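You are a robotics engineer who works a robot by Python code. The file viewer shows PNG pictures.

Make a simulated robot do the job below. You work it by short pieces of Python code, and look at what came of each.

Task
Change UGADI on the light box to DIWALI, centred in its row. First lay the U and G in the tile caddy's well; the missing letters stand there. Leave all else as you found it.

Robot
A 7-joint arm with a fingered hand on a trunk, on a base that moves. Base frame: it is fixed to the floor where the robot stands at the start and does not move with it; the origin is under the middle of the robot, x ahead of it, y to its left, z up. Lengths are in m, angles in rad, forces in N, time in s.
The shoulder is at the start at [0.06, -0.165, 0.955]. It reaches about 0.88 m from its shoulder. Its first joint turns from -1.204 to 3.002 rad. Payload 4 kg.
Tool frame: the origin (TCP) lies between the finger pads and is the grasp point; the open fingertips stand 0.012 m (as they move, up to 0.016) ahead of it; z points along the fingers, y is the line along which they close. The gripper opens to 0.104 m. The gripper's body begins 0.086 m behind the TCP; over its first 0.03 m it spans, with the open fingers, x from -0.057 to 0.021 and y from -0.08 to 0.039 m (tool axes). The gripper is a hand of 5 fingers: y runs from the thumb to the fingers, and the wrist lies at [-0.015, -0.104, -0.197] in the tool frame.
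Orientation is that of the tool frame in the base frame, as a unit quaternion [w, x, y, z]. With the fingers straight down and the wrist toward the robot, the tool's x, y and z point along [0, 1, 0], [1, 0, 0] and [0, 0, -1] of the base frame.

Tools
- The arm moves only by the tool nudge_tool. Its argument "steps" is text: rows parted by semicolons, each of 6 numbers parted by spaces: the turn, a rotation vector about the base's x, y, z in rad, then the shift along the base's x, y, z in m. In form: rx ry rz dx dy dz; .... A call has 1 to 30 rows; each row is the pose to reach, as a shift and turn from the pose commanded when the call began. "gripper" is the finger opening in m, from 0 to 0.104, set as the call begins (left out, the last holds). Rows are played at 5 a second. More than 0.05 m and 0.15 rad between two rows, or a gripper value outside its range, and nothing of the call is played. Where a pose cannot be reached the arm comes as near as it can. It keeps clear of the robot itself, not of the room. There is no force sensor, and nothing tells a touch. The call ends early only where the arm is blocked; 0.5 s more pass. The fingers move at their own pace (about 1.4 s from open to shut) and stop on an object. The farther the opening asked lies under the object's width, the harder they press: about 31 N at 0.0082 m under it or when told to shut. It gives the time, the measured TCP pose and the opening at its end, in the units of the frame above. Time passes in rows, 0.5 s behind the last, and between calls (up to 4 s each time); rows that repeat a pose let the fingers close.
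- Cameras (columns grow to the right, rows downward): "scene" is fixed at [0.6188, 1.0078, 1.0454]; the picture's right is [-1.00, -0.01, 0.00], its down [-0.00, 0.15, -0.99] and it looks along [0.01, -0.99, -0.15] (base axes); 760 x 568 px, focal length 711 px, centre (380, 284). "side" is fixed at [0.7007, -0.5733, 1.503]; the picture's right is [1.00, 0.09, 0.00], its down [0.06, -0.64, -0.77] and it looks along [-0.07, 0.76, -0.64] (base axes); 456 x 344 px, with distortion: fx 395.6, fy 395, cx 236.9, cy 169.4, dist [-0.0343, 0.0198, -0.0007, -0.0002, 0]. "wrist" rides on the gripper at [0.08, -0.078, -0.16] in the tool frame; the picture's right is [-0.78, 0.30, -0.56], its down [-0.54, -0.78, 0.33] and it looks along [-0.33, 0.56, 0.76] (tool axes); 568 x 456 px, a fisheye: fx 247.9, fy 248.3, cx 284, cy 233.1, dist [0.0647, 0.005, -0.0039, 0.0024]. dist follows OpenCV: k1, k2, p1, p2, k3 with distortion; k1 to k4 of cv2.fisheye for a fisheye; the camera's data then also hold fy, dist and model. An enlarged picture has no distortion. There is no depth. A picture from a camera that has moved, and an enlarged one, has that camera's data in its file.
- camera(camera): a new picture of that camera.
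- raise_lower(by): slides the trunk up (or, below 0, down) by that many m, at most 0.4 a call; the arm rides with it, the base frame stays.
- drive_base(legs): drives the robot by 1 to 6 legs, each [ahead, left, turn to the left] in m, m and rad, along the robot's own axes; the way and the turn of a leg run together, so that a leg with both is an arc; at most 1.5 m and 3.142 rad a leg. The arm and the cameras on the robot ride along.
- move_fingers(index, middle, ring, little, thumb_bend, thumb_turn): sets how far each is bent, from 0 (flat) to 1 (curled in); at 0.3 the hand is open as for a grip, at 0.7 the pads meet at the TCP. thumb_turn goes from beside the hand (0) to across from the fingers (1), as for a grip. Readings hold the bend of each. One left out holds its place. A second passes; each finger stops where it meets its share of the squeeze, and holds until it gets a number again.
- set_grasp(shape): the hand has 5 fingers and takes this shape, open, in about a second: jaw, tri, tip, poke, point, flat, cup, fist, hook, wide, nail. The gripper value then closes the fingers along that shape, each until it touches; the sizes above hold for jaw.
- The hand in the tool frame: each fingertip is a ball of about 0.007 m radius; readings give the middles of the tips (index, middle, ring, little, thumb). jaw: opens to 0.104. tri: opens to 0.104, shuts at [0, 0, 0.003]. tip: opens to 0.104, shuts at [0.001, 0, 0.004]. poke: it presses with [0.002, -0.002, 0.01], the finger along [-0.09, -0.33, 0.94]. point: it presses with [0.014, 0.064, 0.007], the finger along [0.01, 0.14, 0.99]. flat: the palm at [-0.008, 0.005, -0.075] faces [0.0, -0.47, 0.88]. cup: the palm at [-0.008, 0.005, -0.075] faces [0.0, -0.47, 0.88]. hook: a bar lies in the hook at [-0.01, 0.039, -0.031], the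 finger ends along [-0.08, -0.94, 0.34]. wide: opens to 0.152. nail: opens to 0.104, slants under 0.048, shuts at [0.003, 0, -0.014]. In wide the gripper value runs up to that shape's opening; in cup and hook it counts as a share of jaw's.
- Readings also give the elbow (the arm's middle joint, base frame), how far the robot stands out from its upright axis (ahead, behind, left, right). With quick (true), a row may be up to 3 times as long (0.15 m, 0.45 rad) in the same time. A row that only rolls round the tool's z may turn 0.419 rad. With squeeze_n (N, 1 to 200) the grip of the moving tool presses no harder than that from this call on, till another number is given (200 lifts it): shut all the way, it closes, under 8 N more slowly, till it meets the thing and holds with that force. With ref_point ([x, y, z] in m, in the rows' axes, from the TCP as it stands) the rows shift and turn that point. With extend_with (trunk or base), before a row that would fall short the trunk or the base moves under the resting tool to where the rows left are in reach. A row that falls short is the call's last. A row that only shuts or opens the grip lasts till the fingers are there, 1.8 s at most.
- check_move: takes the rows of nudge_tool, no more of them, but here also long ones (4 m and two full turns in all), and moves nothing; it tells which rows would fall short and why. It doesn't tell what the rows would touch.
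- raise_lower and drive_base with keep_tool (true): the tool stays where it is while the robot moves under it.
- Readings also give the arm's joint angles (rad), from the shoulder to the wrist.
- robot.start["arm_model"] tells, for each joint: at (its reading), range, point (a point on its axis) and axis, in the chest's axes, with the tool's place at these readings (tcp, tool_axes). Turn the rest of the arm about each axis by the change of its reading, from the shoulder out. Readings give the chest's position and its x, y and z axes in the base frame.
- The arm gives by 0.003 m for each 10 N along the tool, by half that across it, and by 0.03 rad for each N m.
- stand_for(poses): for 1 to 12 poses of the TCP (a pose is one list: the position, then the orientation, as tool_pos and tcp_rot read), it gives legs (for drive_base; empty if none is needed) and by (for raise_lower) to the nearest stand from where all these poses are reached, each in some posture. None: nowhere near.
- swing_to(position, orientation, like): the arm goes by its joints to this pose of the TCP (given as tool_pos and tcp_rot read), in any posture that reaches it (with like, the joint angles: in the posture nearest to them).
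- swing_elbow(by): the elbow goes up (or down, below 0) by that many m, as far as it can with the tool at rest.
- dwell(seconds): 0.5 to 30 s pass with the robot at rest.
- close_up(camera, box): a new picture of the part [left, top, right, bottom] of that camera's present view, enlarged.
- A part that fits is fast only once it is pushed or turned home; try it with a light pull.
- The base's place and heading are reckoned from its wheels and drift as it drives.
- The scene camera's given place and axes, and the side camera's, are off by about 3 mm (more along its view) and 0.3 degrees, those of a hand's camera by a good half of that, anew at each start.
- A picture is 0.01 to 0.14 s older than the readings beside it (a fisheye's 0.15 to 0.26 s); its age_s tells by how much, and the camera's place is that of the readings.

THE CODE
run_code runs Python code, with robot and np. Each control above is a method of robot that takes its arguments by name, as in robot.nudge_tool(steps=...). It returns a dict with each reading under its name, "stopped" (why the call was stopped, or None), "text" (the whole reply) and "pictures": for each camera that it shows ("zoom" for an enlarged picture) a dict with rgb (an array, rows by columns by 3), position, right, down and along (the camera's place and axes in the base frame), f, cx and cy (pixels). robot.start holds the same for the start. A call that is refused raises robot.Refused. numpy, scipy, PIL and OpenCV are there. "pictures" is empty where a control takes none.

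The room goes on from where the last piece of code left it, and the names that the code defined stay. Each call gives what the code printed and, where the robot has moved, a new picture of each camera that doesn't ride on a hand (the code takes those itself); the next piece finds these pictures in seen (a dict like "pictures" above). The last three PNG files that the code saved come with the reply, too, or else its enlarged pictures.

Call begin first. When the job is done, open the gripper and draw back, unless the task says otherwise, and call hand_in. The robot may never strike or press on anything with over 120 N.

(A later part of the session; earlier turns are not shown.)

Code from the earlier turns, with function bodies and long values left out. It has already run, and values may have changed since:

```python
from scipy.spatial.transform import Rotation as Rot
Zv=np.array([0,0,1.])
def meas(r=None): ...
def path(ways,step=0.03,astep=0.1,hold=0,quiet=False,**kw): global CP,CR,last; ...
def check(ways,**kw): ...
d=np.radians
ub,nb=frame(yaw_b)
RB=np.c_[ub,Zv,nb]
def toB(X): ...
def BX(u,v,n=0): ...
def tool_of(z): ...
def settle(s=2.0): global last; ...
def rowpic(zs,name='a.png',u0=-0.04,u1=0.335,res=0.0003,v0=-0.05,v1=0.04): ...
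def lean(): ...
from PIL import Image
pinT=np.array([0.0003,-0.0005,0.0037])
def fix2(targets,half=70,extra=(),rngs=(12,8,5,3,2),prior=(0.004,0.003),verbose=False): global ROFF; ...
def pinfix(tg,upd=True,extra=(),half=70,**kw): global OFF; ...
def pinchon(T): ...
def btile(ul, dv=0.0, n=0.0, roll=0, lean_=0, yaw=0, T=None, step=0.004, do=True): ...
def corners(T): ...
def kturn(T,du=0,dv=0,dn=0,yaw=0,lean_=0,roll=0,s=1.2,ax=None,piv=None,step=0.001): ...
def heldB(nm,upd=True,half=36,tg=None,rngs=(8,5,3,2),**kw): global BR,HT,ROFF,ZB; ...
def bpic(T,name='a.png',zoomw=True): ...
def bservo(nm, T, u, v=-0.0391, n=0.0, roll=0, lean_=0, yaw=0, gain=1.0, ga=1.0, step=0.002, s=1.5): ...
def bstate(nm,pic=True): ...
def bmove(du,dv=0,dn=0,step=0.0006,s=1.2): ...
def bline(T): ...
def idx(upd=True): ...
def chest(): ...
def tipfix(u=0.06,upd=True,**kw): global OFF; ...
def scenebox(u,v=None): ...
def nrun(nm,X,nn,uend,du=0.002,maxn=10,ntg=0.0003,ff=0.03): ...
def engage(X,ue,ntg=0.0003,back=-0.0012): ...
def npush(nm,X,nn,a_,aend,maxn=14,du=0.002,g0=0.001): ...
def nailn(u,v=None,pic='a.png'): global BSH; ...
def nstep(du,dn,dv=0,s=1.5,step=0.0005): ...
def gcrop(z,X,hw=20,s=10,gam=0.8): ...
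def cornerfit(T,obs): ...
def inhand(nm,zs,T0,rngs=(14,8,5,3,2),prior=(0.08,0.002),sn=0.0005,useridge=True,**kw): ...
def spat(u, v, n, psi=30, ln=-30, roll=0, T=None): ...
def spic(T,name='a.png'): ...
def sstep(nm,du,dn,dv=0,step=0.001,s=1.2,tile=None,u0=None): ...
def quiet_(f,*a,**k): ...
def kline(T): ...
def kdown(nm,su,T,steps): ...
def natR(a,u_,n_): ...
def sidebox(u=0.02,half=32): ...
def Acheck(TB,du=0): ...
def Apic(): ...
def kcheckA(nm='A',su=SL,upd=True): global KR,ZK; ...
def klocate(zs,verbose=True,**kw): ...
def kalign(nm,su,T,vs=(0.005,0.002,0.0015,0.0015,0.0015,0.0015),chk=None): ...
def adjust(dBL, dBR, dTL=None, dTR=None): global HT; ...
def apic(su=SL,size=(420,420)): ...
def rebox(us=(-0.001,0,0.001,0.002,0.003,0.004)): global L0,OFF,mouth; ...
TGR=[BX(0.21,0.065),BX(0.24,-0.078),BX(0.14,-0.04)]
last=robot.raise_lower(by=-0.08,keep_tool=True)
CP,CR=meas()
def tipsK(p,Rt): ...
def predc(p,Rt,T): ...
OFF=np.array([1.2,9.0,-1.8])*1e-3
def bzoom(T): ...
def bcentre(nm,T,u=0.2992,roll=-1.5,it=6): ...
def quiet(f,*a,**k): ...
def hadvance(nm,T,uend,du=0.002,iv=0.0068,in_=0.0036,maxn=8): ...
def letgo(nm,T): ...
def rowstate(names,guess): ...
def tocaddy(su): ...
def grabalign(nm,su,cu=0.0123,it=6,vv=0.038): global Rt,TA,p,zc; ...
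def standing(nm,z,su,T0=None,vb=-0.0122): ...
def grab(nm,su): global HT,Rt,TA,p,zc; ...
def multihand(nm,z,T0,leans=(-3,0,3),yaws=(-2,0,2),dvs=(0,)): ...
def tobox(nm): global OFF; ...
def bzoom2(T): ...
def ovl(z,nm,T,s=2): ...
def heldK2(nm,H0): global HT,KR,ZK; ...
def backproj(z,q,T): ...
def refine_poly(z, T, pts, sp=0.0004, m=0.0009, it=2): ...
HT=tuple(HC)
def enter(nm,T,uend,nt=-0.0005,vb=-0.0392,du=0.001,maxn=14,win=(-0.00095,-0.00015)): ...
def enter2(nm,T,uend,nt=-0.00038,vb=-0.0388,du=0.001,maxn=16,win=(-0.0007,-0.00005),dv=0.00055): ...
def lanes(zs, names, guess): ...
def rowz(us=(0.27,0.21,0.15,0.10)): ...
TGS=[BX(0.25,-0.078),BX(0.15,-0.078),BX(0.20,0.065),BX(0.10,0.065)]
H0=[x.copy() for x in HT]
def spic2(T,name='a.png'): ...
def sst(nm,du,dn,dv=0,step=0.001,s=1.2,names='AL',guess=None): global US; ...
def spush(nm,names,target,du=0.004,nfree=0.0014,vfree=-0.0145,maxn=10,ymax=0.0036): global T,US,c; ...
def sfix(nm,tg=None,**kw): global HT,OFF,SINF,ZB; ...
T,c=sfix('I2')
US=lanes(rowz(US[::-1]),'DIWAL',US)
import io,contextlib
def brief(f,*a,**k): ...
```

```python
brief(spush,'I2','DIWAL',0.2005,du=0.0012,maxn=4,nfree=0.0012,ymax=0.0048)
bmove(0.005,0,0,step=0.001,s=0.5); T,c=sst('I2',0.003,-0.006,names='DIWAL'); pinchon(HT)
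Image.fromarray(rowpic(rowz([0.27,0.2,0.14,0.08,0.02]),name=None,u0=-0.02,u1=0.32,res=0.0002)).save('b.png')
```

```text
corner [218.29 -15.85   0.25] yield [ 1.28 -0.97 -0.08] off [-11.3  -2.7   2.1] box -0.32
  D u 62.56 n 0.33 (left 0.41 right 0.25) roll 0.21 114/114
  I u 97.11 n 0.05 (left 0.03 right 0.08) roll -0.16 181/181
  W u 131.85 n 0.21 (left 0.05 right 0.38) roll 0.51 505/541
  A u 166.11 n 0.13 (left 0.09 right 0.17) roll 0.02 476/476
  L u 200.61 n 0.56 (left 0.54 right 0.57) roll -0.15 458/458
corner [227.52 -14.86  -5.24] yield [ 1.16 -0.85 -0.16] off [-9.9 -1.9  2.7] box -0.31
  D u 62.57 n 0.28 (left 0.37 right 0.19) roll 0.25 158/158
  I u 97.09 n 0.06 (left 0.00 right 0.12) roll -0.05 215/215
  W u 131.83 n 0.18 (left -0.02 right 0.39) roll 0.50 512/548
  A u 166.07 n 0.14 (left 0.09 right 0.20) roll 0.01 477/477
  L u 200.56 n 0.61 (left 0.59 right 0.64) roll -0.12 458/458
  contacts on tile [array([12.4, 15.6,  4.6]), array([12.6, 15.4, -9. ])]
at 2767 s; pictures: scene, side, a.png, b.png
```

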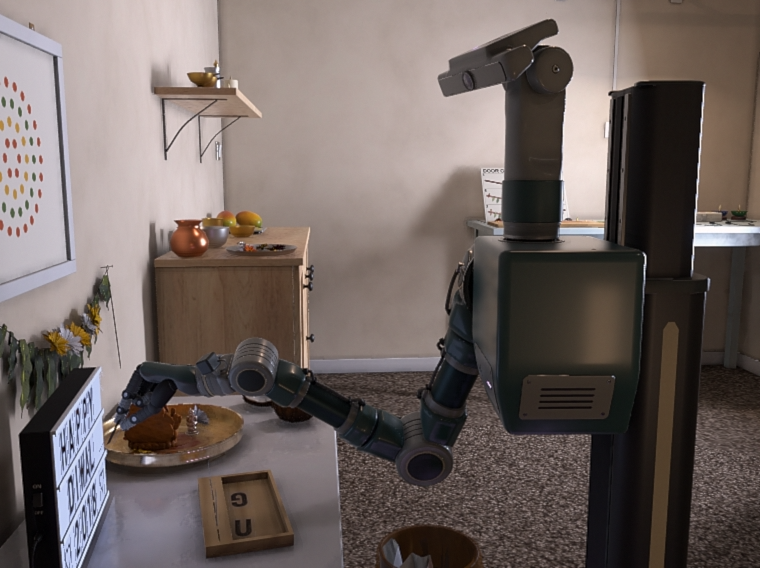

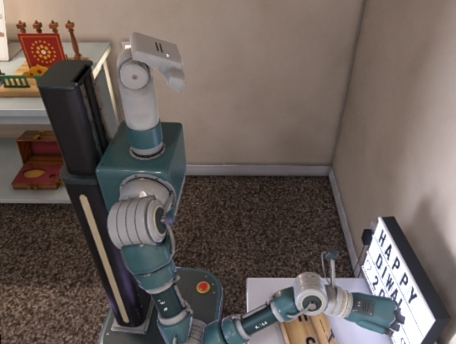

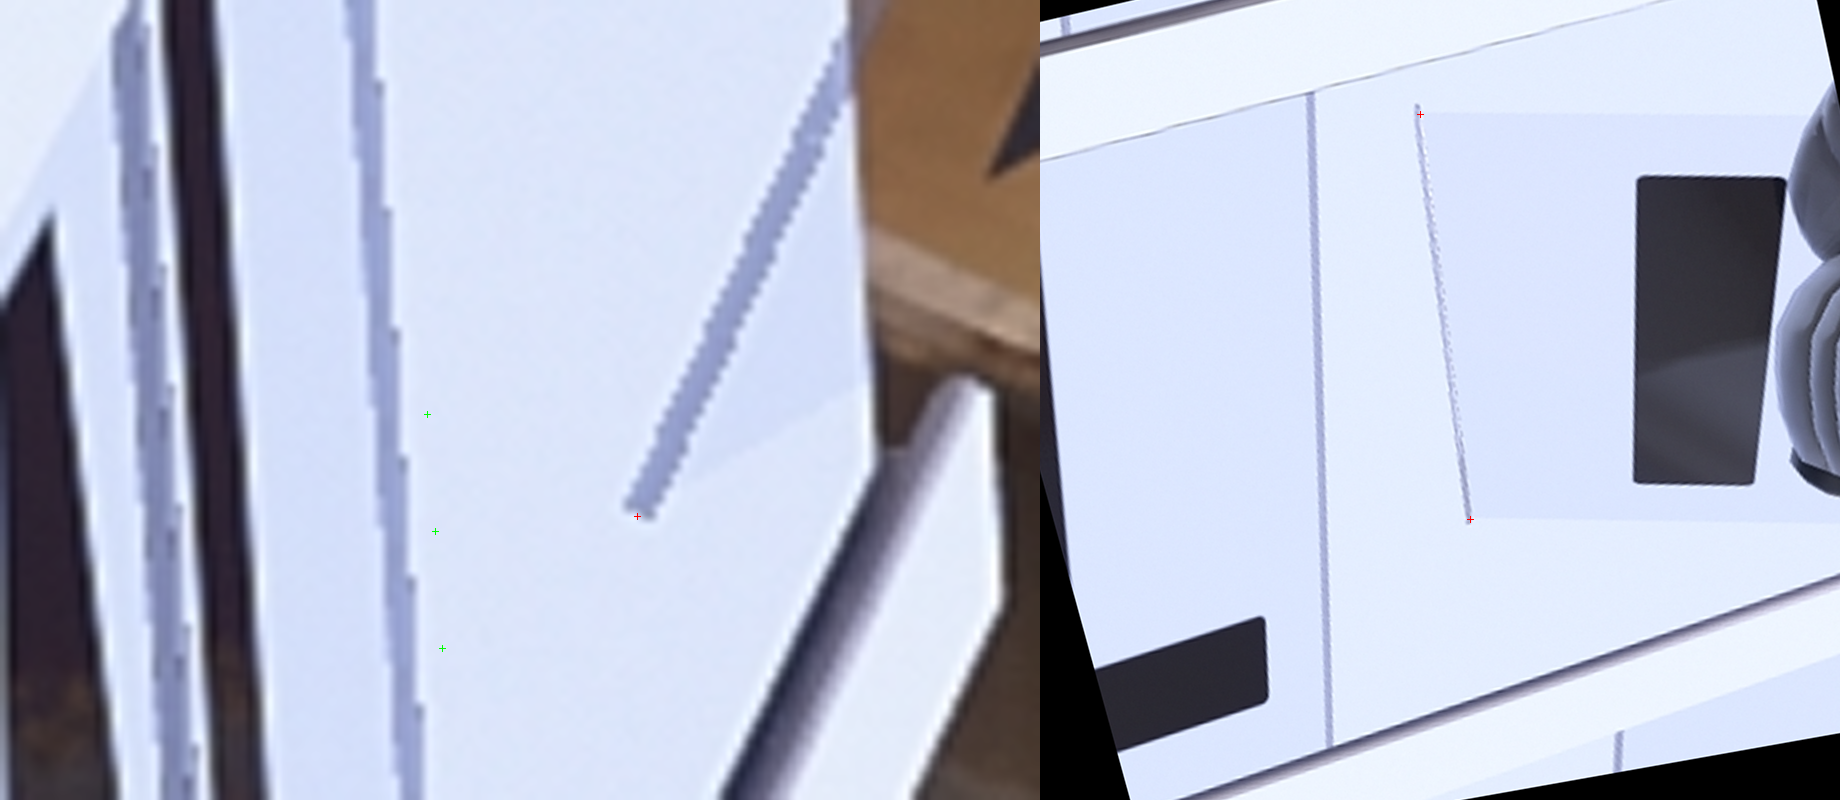

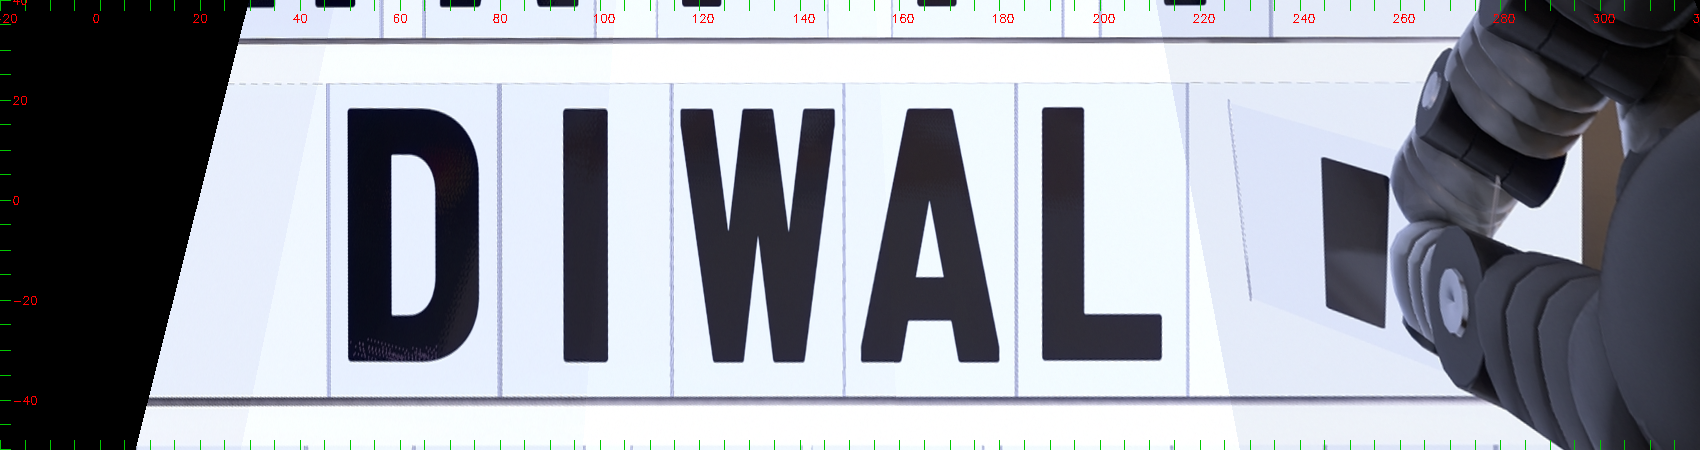

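```python
bmove(0,0,-0.025,step=0.004,s=0.5)
ps,Rs=spat(0.285,-0.015,-0.035); OFF=RB@np.array([-9.3,-1.8,3.5])*1e-3
pb,Rb=btile(0.308,0.008,-0.045,do=False); print(check([(ps,Rs),(pb,Rb)])[:30])
path([(ps,Rs),(pb,Rb)],step=0.006,astep=0.035); settle(1.0)
def refitheld(nm):
    global HT
    pm,Rm=meas(); p,Rt,zc=quiet(pinfix,TGR,extra=[(pm+OFF+Rm@HT[0],36)]); HT,inf=multihand(nm,zc[-1],HT,leans=(-1.5,0,1.5),yaws=(-1.5,0,1.5)); print(inf['n'],inf['of'],round(inf['rms'],2),(HT[0]*1e3).round(1))
refitheld('I2'); T=heldB('I2')
btile(0.306,0.002,-0.02); settle(1.0); T=heldB('I2')
btile(0.305,0.0,0.0005,roll=-1.5,step=0.003); settle(1.2); T=bstate('I2',pic=False); bzoom2(T)
```

```text
every row is in reach
fingerti
at [ 1.0426 -0.1675  0.6468] err mm [ 0.9  4.5 -0. ] rot [-0.003  0.001 -0.003] gap 0.0 q [0.723, 0.756, -0.269, 1.347, 1.15, -1.22, 0.145] chest z 0.8865
149 149 0.14 [ 6.5 -1.9 23. ]
fit n 2494/2692 rms 0.27 [ 0.51  0.5  -0.76  0.48  1.09  0.41] sd [0.12 0.1  0.09 0.02 0.03 0.04]
pinch [338.07  17.11 -45.85] off [-9.7 -1.4  3.9] index [337.1  17.8 -40. ] thumb [337.2  17.7 -53.5] rot [-2.  2. -3.]
  tile c [324.65   1.89 -44.31] roll 0.38 yaw -0.50 lean -0.19 left corners [array([307.87, -31.22, -44.06]), array([307.44,  34.78, -44.28])] 150 150 0.14 | in hand [ 6.5 -1.9 23. ]
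fit n 2645/2824 rms 0.26 [ 0.16  0.46 -1.22  0.92  1.42 -0.34] sd [0.12 0.08 0.08 0.01 0.03 0.03]
pinch [336.26   9.84 -21.33] off [-9.9 -2.6  4. ] index [335.2  10.5 -15.4] thumb [335.4  10.4 -29. ] rot [-0.  5. -2.]
  tile c [322.77  -5.47 -19.91] roll 0.14 yaw -0.01 lean 0.03 left corners [array([305.86, -38.51, -19.93]), array([305.69,  27.49, -19.89])] 157 157 0.15 | in hand [ 6.4 -1.8 23.2]
fit n 2733/2994 rms 0.25 [ 0.94 -1.35 -1.55  1.99  3.04 -0.89] sd [0.13 0.07 0.08 0.01 0.03 0.04]
pinch [336.63   8.54  -1.06] off [-9.2 -2.4  3.8] index [335.6   9.2   4.8] thumb [335.8   9.1  -8.8] rot [-1.  5. -6.]
  tile c [322.81  -6.49   0.35] roll -1.13 yaw -0.01 lean 0.06 left corners [array([305.16, -39.15,   0.32]), array([306.46,  26.84,   0.39])] 157 157 0.14 | in hand [ 6.4 -1.8 23.2]
  TRUE c [322.81  -5.41  -0.15] roll -1.13 yaw -0.01 lean 0.06 [array([305.16, -38.07,  -0.18]), array([306.46,  27.92,  -0.11])] read-cmd [-0.8 -1.5  0.8]
at 2783 s; pictures: scene, side, a.png
```

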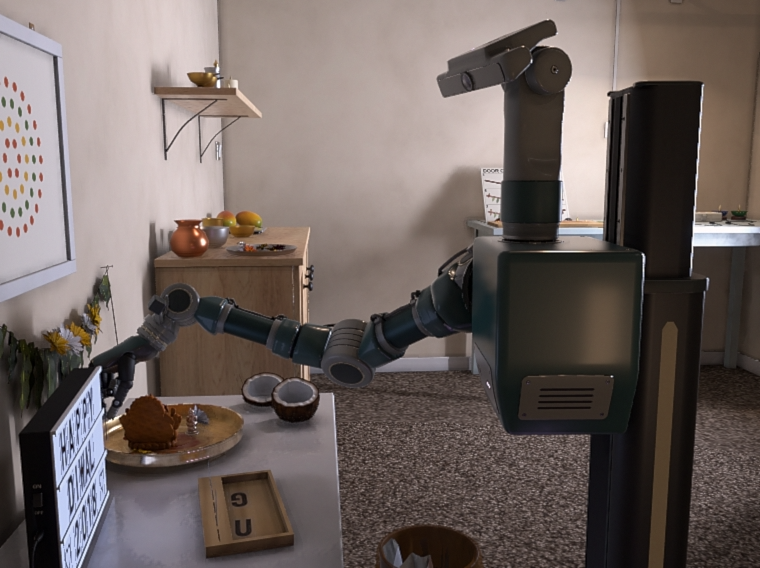

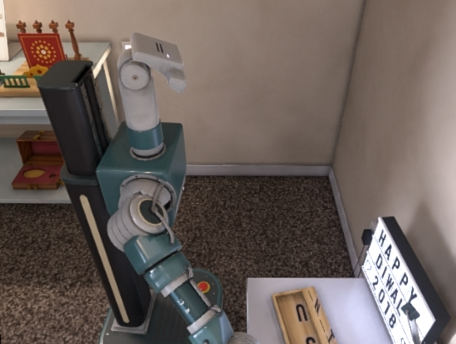

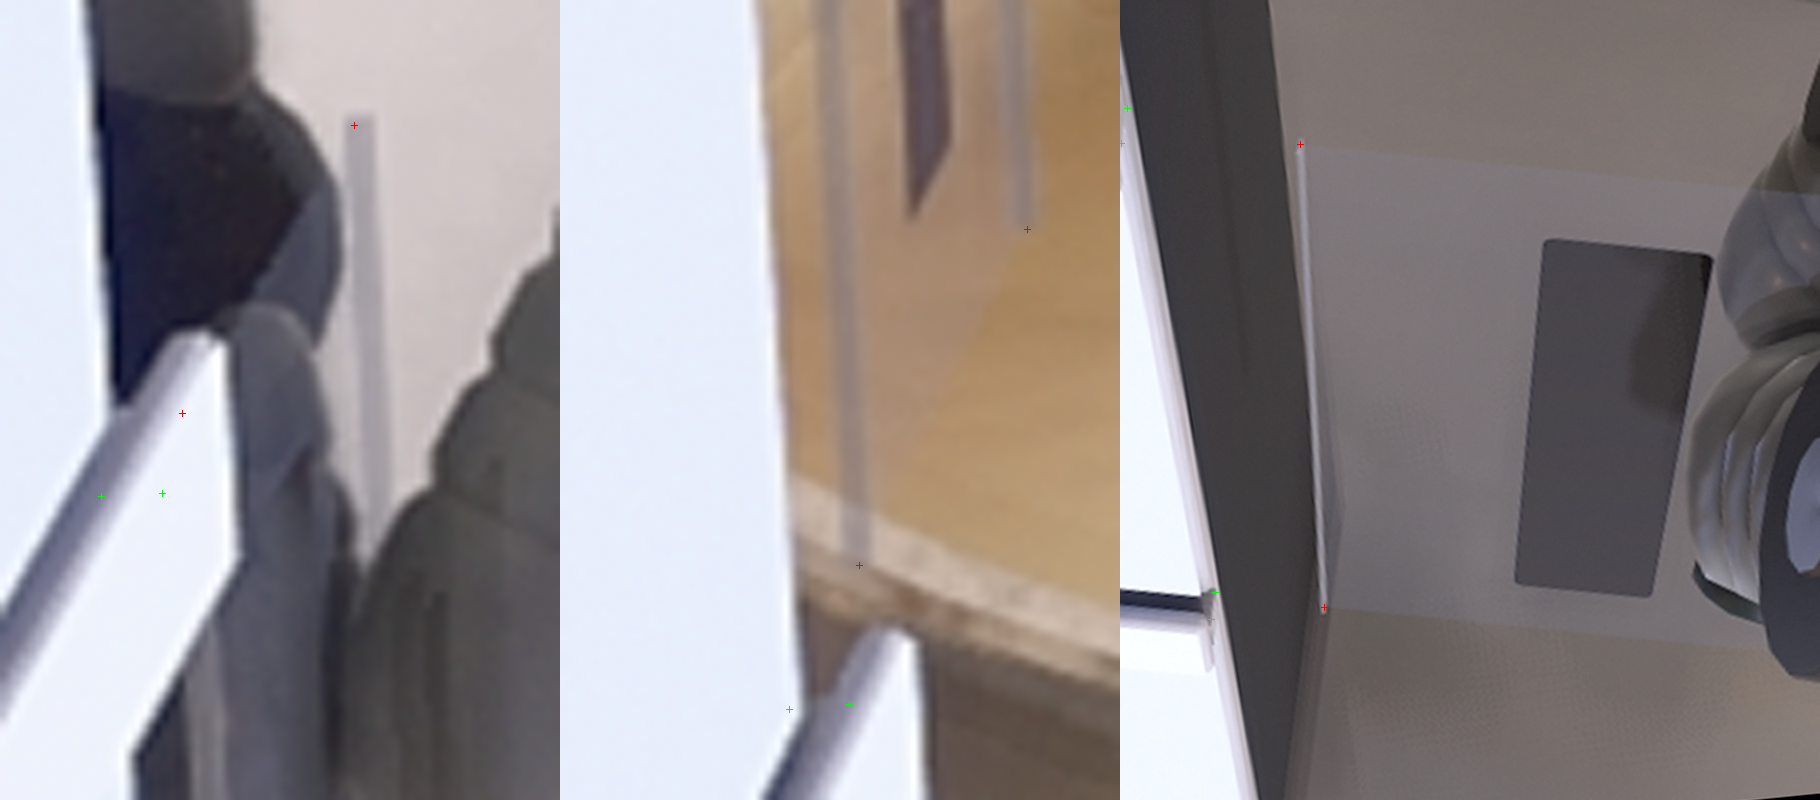

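```python
HF=[x.copy() for x in HT]
bservo('I2',T,0.3005,v=-0.0391,n=-0.00015,roll=-1.5,gain=0.8); T=quiet(bstate,'I2',pic=False); print(bline(T))
T=enter2('I2',T,0.2935,nt=-0.00015,vb=-0.0391,win=(-0.0006,0.0003),dv=0.0006,maxn=18)
```

```text
low [300.11 -37.6    0.36] top [302.05  28.37   0.35] roll -1.69 yaw 0.03 | hand [ 6.4 -1.8 23.2] off [-9.5 -1.3  4.4]
0 st 1.0 flex 0.00 low [299.58 -37.58  -0.63] top [301.52  28.39  -0.63] roll -1.69 yaw 0.03 | hand [ 6.4 -1.8 23.2] off [-9.  -0.9  3.6]
1 st 0.0 flex 0.01 low [300.31 -38.79  -0.94] top [302.24  27.19  -0.94] roll -1.68 yaw 0.01 | hand [ 6.4 -1.8 23.2] off [-8.3 -1.7  3.1]
2 st 1.0 flex 0.00 low [298.01 -39.47  -0.76] top [299.96  26.51  -0.78] roll -1.69 yaw 0.05 | hand [ 6.4 -1.8 23.1] off [-9.6 -2.3  3. ]
3 st -0.5 flex 0.01 low [298.87 -39.54   0.  ] top [300.82  26.43  -0.01] roll -1.69 yaw 0.01 | hand [ 6.4 -1.8 23.2] off [-9.2 -2.5  3.5]
4 st 1.0 flex 0.00 low [297.32 -39.22   0.02] top [299.28  26.75   0.  ] roll -1.70 yaw 0.12 | hand [ 6.4 -1.9 23. ] off [-9.7 -2.4  3.6]
5 st 1.0 flex -0.00 low [296.8  -38.8   -0.18] top [298.76  27.17  -0.22] roll -1.70 yaw 0.20 | hand [ 6.5 -2.  22.8] off [-9.3 -2.2  3.5]
6 st 1.0 flex -0.57 low [294.97 -37.05  -0.26] top [297.76  28.89  -0.27] roll -2.42 yaw 0.43 | hand [ 6.8 -2.1 22.5] off [-9.6 -1.   3.7]
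7 st 1.0 flex 0.00 low [295.18 -38.45  -0.22] top [297.12  27.52  -0.25] roll -1.68 yaw 0.35 | hand [ 6.6 -2.1 22.6] off [-8.9 -1.6  3.6]
8 st 1.0 flex 0.01 low [293.34 -38.13  -0.26] top [295.27  27.85  -0.15] roll -1.67 yaw 0.43 | hand [ 6.6 -2.1 22.6] off [-9.7 -1.1  3.7]
scene shift [ 1.69 -0.5  -0.1 ] 990 990
at 2802 s; pictures: scene, side, a.png
```

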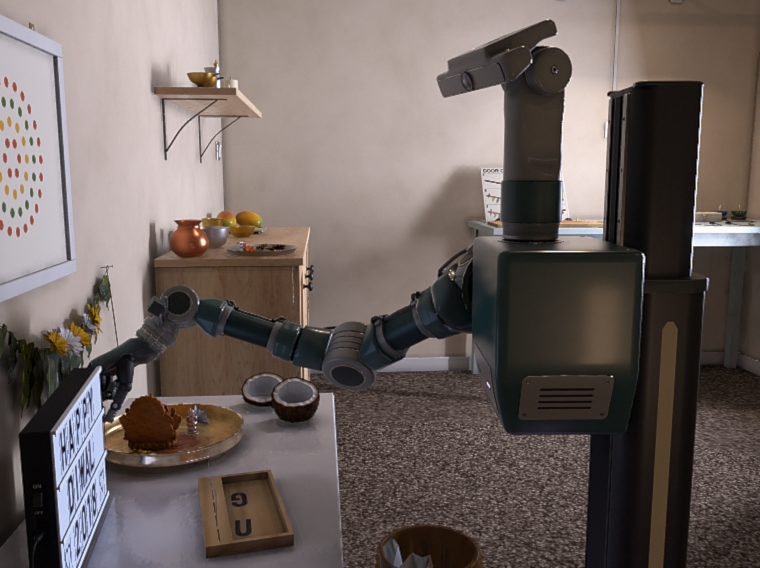

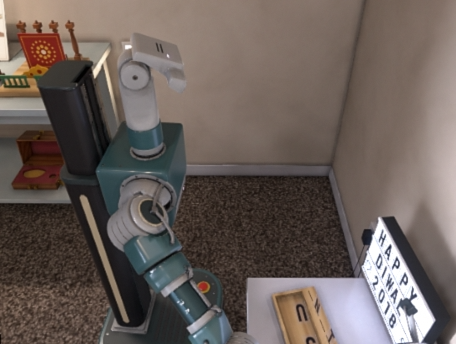

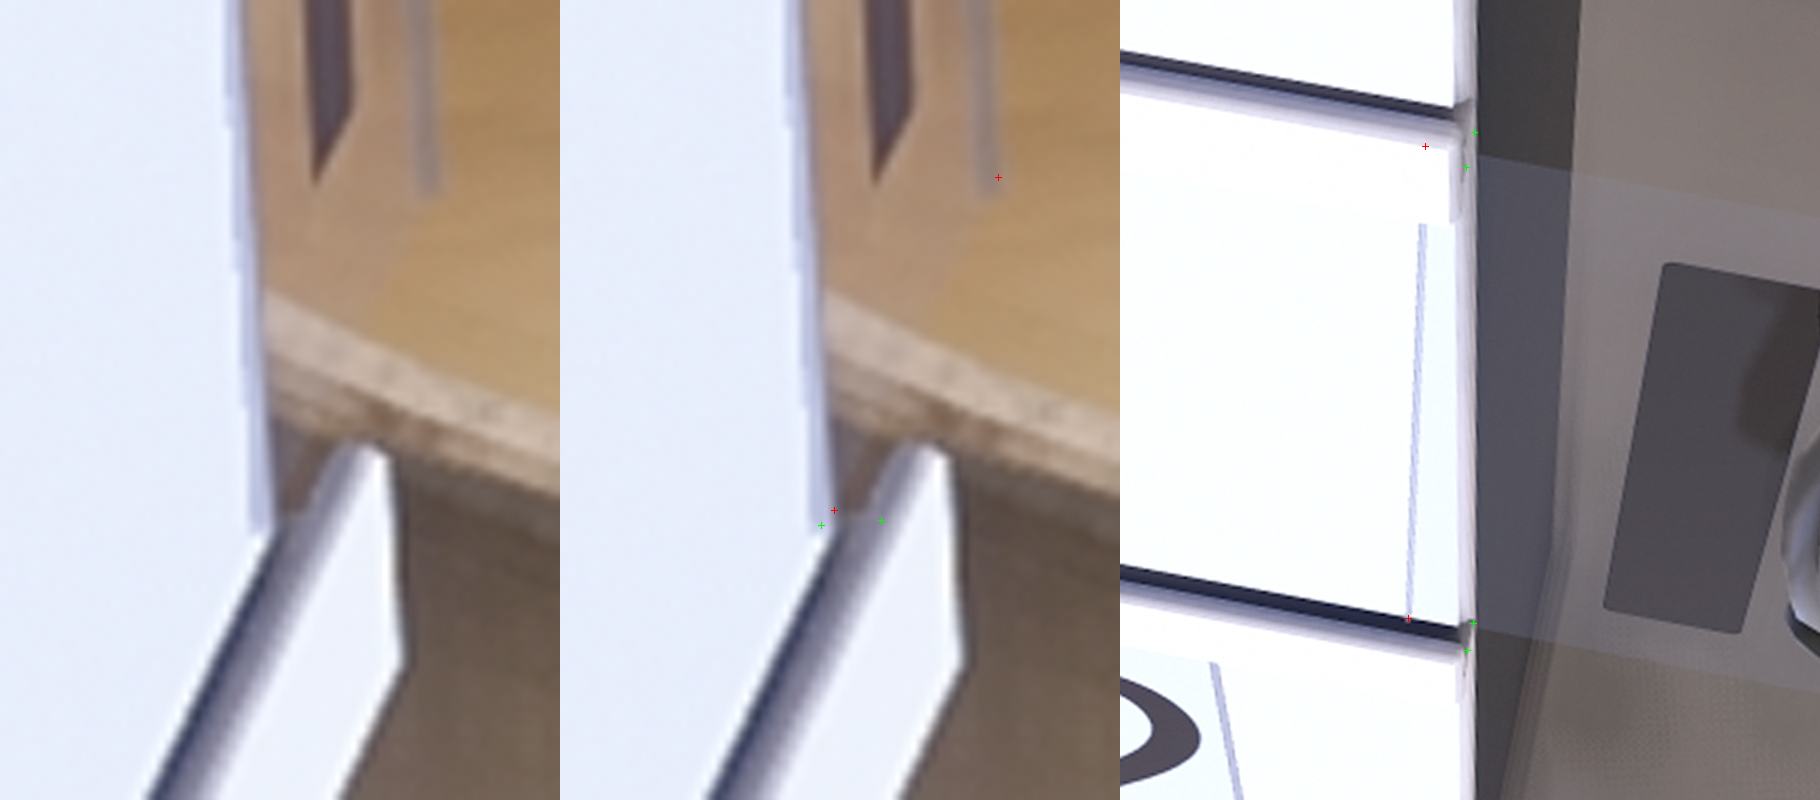

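```python
BB=np.array([0,0.0004,-0.00015]); x=idx()
kturn(T,-0.001,-0.0004,-0.0002,roll=1.3,ax=(ub,nb),piv=corners(HT)[0],s=1.2); T=quiet(bstate,'I2',pic=False); print(bline(T)); x=idx()
T=hadvance('I2',T,0.286,iv=0.0087,in_=0.0047); print('lean',lean())
```

```text
index [324.24   8.21   5.25] thumb [324.5   8.1  -8.3] off [-9.7 -1.1  3.7]
low [292.56 -39.57  -0.13] top [293.21  26.43   0.14] roll -0.57 yaw 0.30 | hand [ 6.6 -2.1 22.5] off [-9.4 -1.5  3.7]
  index [322.53   8.02   5.09] thumb [322.8   8.   -8.5] off [-9.4 -1.5  3.7]
0 low [290.75 -39.48  -1.04] top [291.39  26.52  -0.77] roll -0.56 yaw 0.28 | hand [ 6.6 -2.  22.6] off [-9.2 -1.7  3. ] idx [320.7   8.2   4.2]
1 low [288.14 -39.26  -0.84] top [288.8   26.74  -0.57] roll -0.57 yaw 0.32 | hand [ 6.6 -2.1 22.5] off [-9.8 -1.8  3. ] idx [318.1   8.3   4.4]
2 low [286.62 -39.03  -0.85] top [287.26  26.96  -0.56] roll -0.56 yaw 0.29 | hand [ 6.6 -2.  22.7] off [-9.3 -1.7  2.7] idx [316.6   8.7   4.3]
3 low [286.6  -39.05  -0.79] top [287.24  26.95  -0.5 ] roll -0.55 yaw 0.32 | hand [ 6.6 -2.  22.7] off [-8.4 -1.7  2.6] idx [316.6   8.7   4.4]
4 low [285.55 -38.88  -0.09] top [286.16  27.12   0.05] roll -0.53 yaw 1.05 | hand [ 6.6 -2.2 22.5] off [-8.6 -1.7  3.5] idx [315.5   8.7   5.4]
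lean -0.03
at 2814 s; pictures: scene, side, a.png
```

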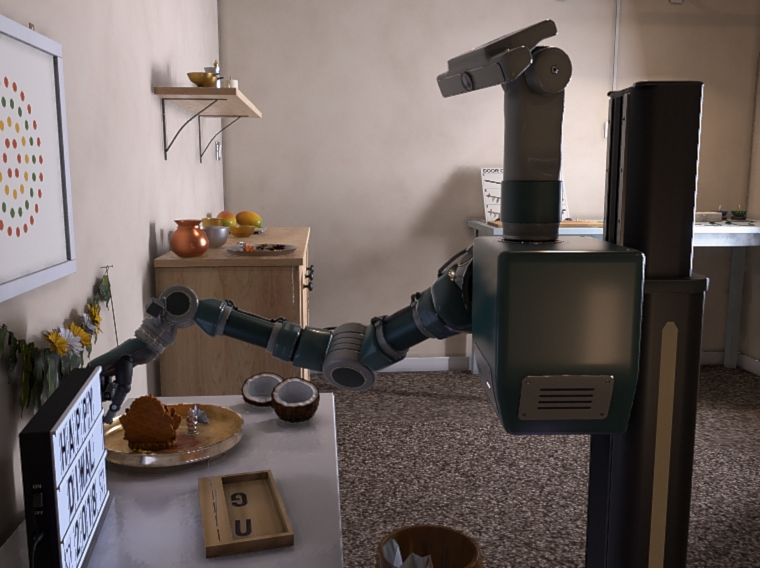

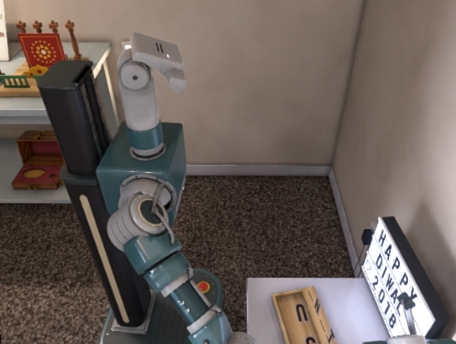

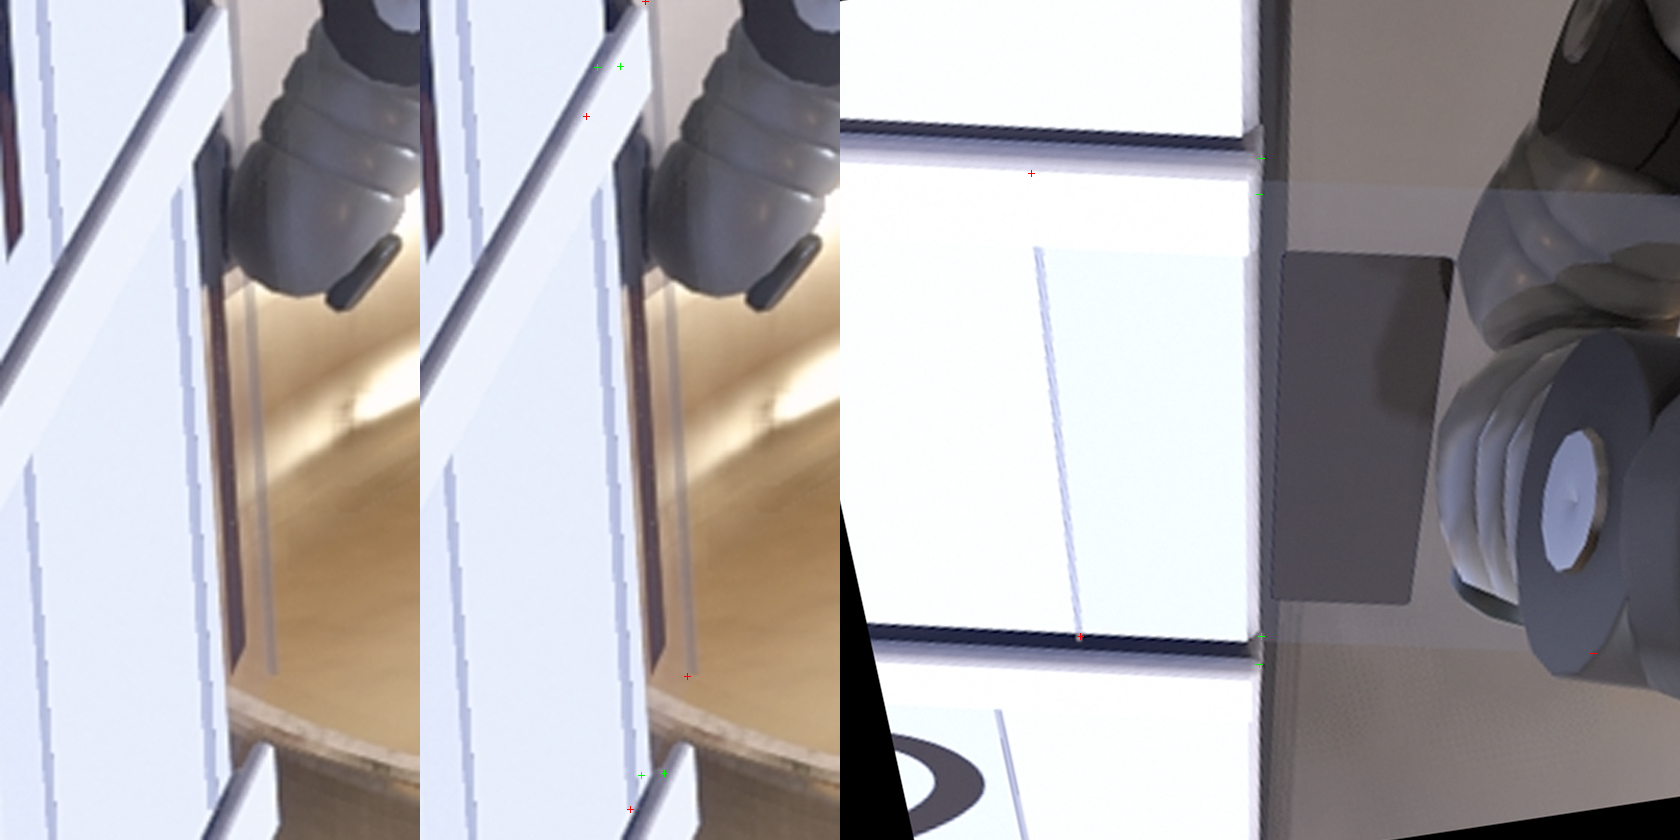

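```python
x=quiet(idx)
for k in range(7):
    if x[0]<0.3083: break
    st=min(0.0022,x[0]-0.3078)
    bmove(-st,np.clip(0.5*(0.0086-x[1]),-0.0004,0.0004),np.clip(0.5*(0.0047-x[2]),-0.0004,0.0004),step=0.0008)
    T=quiet(bstate,'I2',pic=False); p,Rt=tool_of(ZB[0]); x=toB(p+Rt@np.array(last['fingertips'][0])); print(bline(T),'idx',(x*1e3).round(1))
bpic(T); print(lean())
```

```text
low [282.45 -39.37  -0.61] top [283.1   26.62  -0.29] roll -0.56 yaw 0.22 | hand [ 6.5 -1.9 22.9] off [-9.4 -1.7  2.9] idx [312.4   8.6   4.4]
low [280.   -39.19  -0.35] top [280.65  26.81  -0.06] roll -0.56 yaw 0.25 | hand [ 6.4 -1.9 23. ] off [-9.7 -1.5  2.9] idx [309.9   8.8   4.7]
low [278.67 -39.5   -0.25] top [279.31  26.49   0.03] roll -0.56 yaw 0.33 | hand [ 6.4 -1.8 23.1] off [-8.9 -1.6  3. ] idx [308.6   8.6   4.7]
low [277.23 -39.34  -0.17] top [277.87  26.66   0.02] roll -0.56 yaw 0.43 | hand [ 6.4 -1.9 23. ] off [-9.5 -1.4  3.1] idx [307.2   8.7   4.9]
-0.04
at 2822 s; pictures: scene, side, a.png
```

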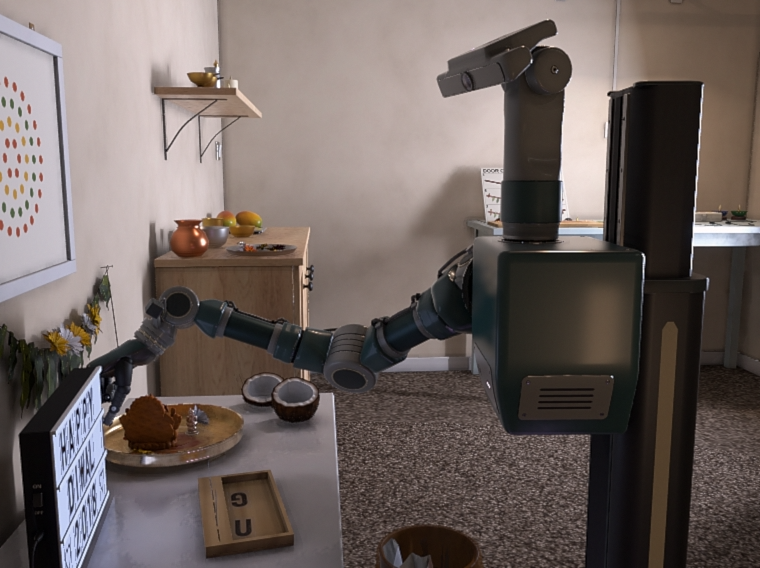

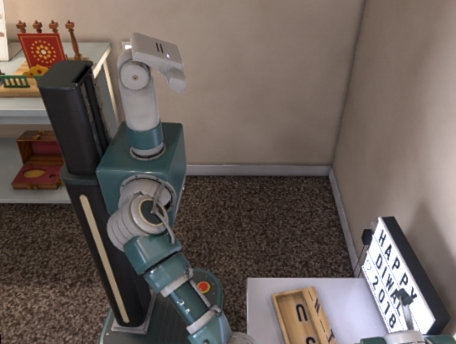

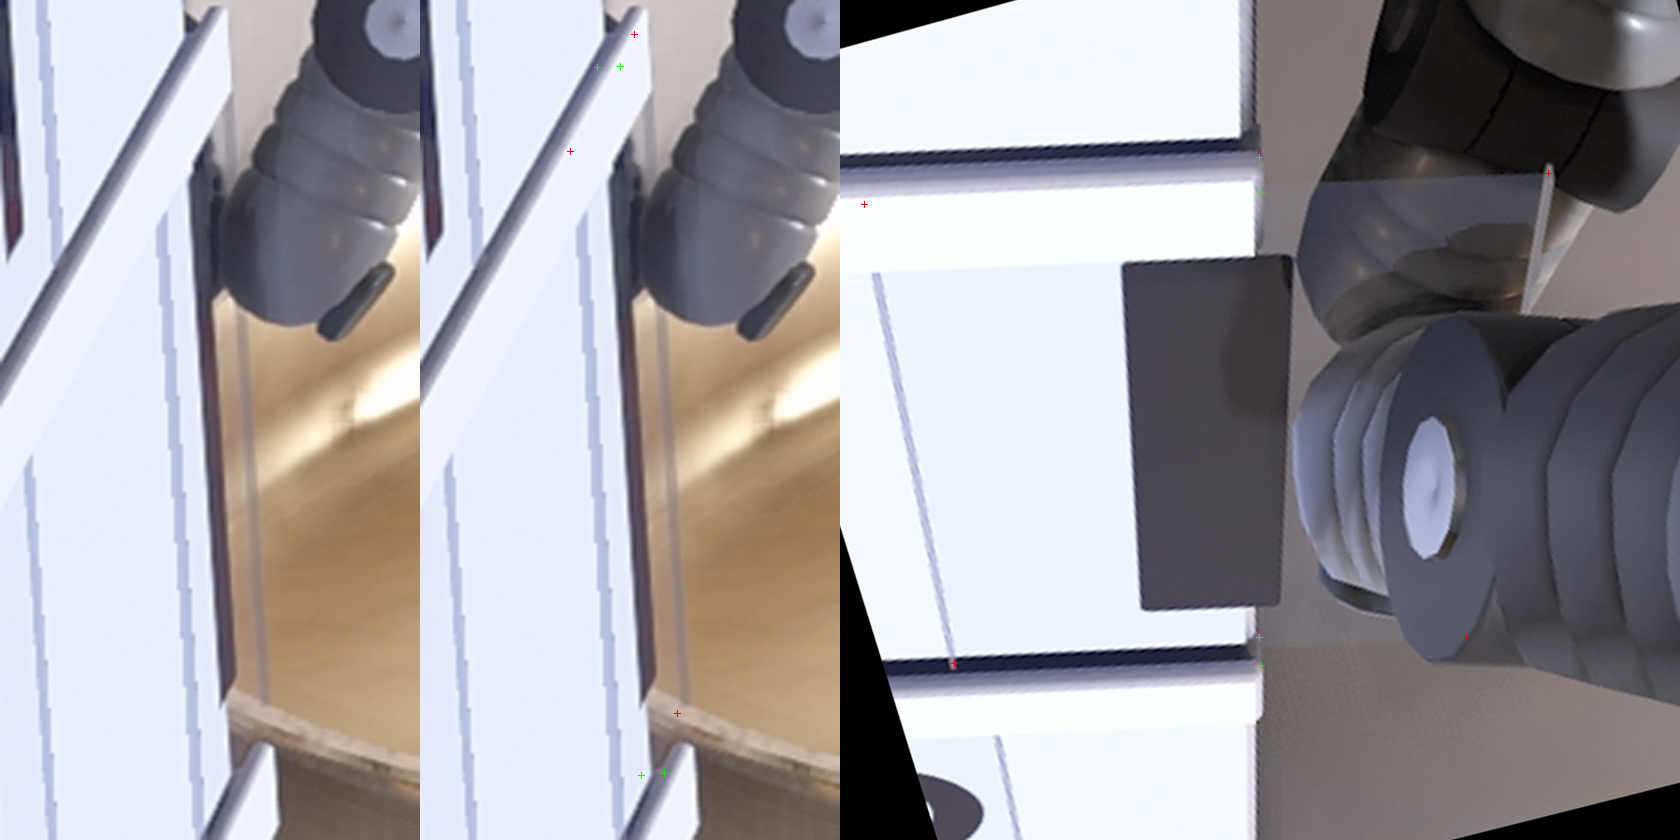

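```python
TW=letgo('I2',T)
```

```text
fit n 2461/2734 rms 0.27 [-0.14  0.42 -2.02 -0.27  0.37 -0.71] sd [0.09 0.07 0.08 0.01 0.02 0.03]
pinch [308.27   8.13  -1.08] off [-9.5 -1.4  3.1] index [309.9   8.9  12. ] thumb [307.    8.2 -13.9] rot [-7.  5.  1.]
  free I2 c [294.57  -6.27  -1.11] roll -0.00 yaw -3.24 lean 0.06 124 133
  index [309.92   8.99  11.95] thumb [307.    8.2 -14. ] off [-9.4 -1.3  3. ]
fit n 2544/2898 rms 0.27 [ 0.16 -1.44 -2.26  0.22  1.26  0.95] sd [0.11 0.06 0.07 0.01 0.03 0.03]
pinch [327.14   6.56   0.24] off [-10.6  -2.9   4.4] index [328.8   7.4  13.3] thumb [325.9   6.6 -12.6] rot [-7.  5. -0.]
  free I2 c [294.33  -6.26  -0.99] roll 0.07 yaw -3.26 lean -0.00 85 85
  index [329.06   7.55  13.1 ] thumb [326.2   6.8 -12.8] off [-10.3  -2.8   4.2]
  index [329.83 -16.02  -2.88] thumb [326.9 -16.8 -28.8] off [-9.5 -1.8  2.8]
  index [321.14 -16.22  -1.87] thumb [318.2 -17.  -27.8] off [-9.9 -1.   2.5]
fit n 2027/2195 rms 0.28 [ 0.6  -0.29  0.22 -1.02  1.09 -0.33] sd [0.12 0.11 0.07 0.01 0.03 0.03]
pinch [319.41 -17.1  -14.84] off [-10.   -1.1   2.6] index [321.  -16.3  -1.8] thumb [318.1 -17.  -27.7] rot [-7.  4.  0.]
  free I2 c [295.05  -2.3   -3.53] roll -0.21 yaw -3.07 lean -1.27 130 130
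lean -0.03
at 2833 s; pictures: scene, side, a.png
```

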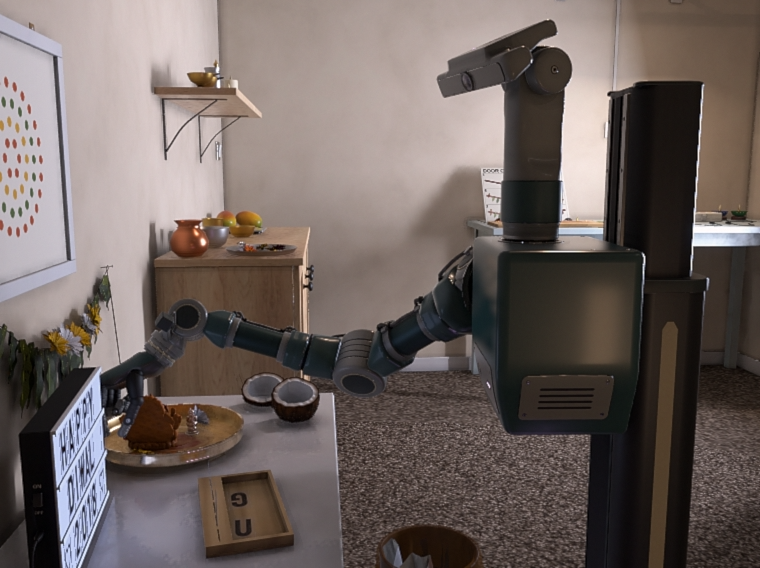

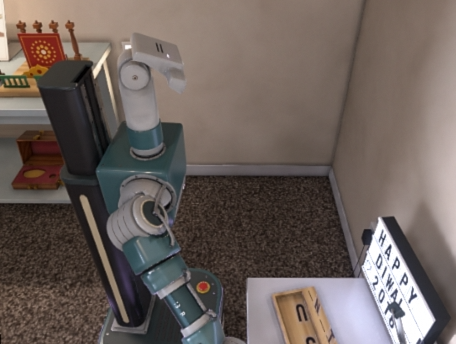

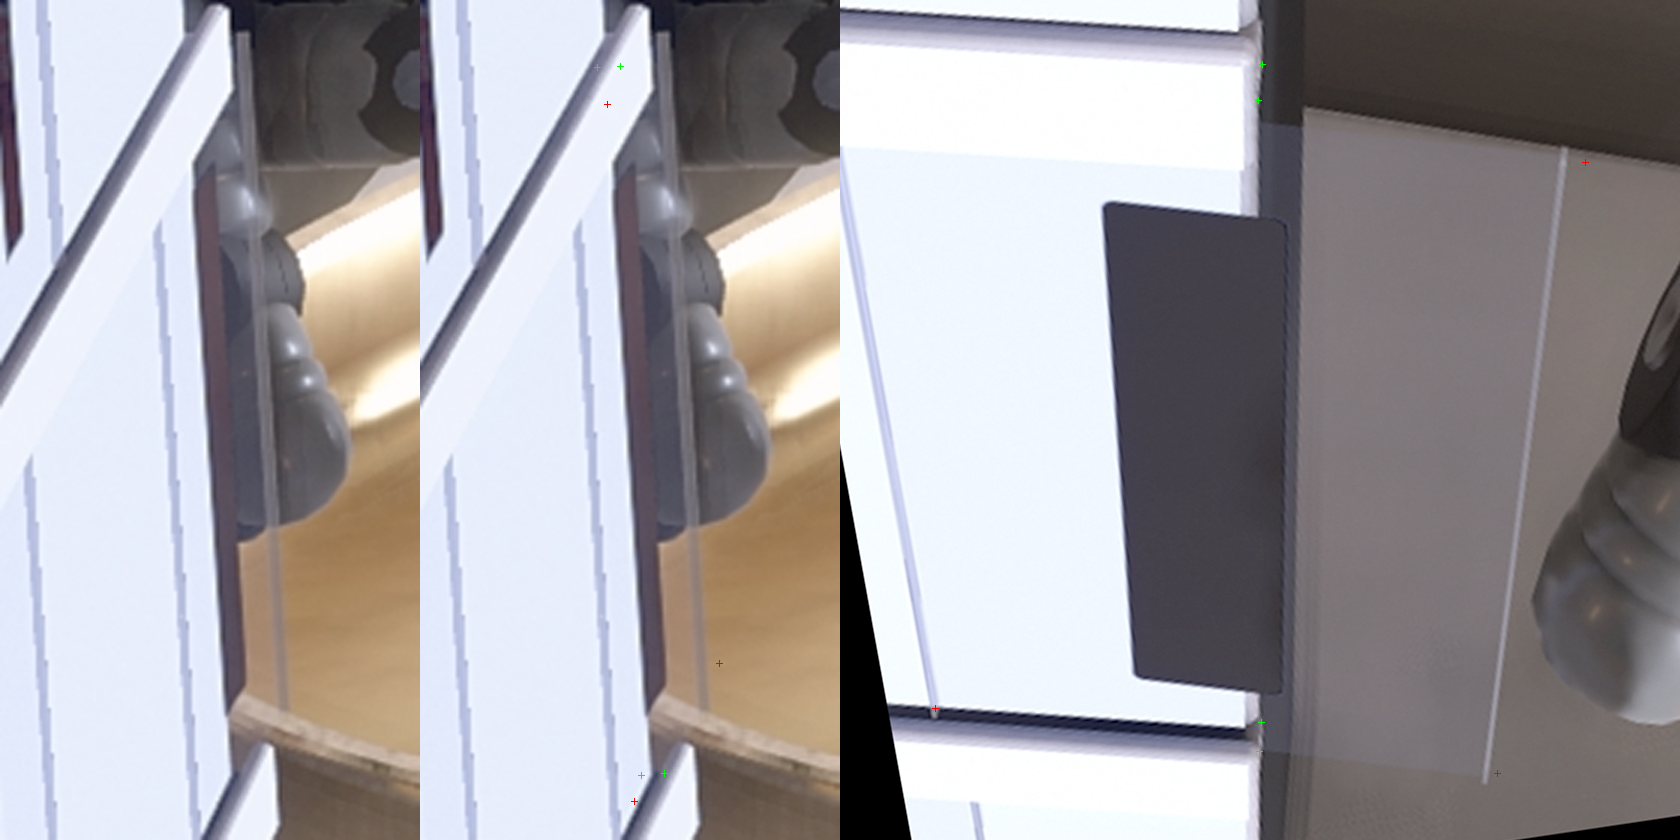

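```python
def ballpush2(us,v=-0.017,n=-0.002):
    x=quiet(idx)
    for u in us:
        bmove(u-x[0],0.5*(v-x[1]),0.5*(n-x[2]),step=0.0012,s=1.2); x=idx(); globals()['ZB']=quiet(pinfix,TGR)[2]
        lanes(rowz([0.28]),['I2'],[min(0.2945,x[0]-0.0245)]); print('   lean',lean())
    bpic((BX(x[0]-0.0245,-0.0072,0),ub,Zv))
ballpush2([0.316,0.312,0.3085,0.3062])
```

```text
index [316.47 -17.82  -0.56] thumb [313.6 -18.6 -26.5] off [-9.5 -2.2  3.8]
  I2 u 290.89 n -0.57 (left 0.21 right -1.35) roll -0.00 134/134
   lean -0.02
  index [312.92 -16.52  -1.55] thumb [310.  -17.3 -27.5] off [-8.5 -1.3  3.6]
  I2 u 286.87 n -0.44 (left 0.21 right -1.10) roll -0.02 134/134
   lean -0.01
  index [308.05 -17.48  -2.59] thumb [305.1 -18.2 -28.5] off [-9.  -2.   2.8]
  I2 u 282.51 n -0.35 (left 0.20 right -0.91) roll -0.01 134/134
   lean -0.04
  index [306.48 -16.09  -2.53] thumb [303.6 -16.8 -28.5] off [-8.7 -0.9  2.5]
  I2 u 280.75 n -0.30 (left 0.20 right -0.80) roll -0.01 134/134
   lean -0.04
at 2842 s; pictures: scene, side, a.png
```

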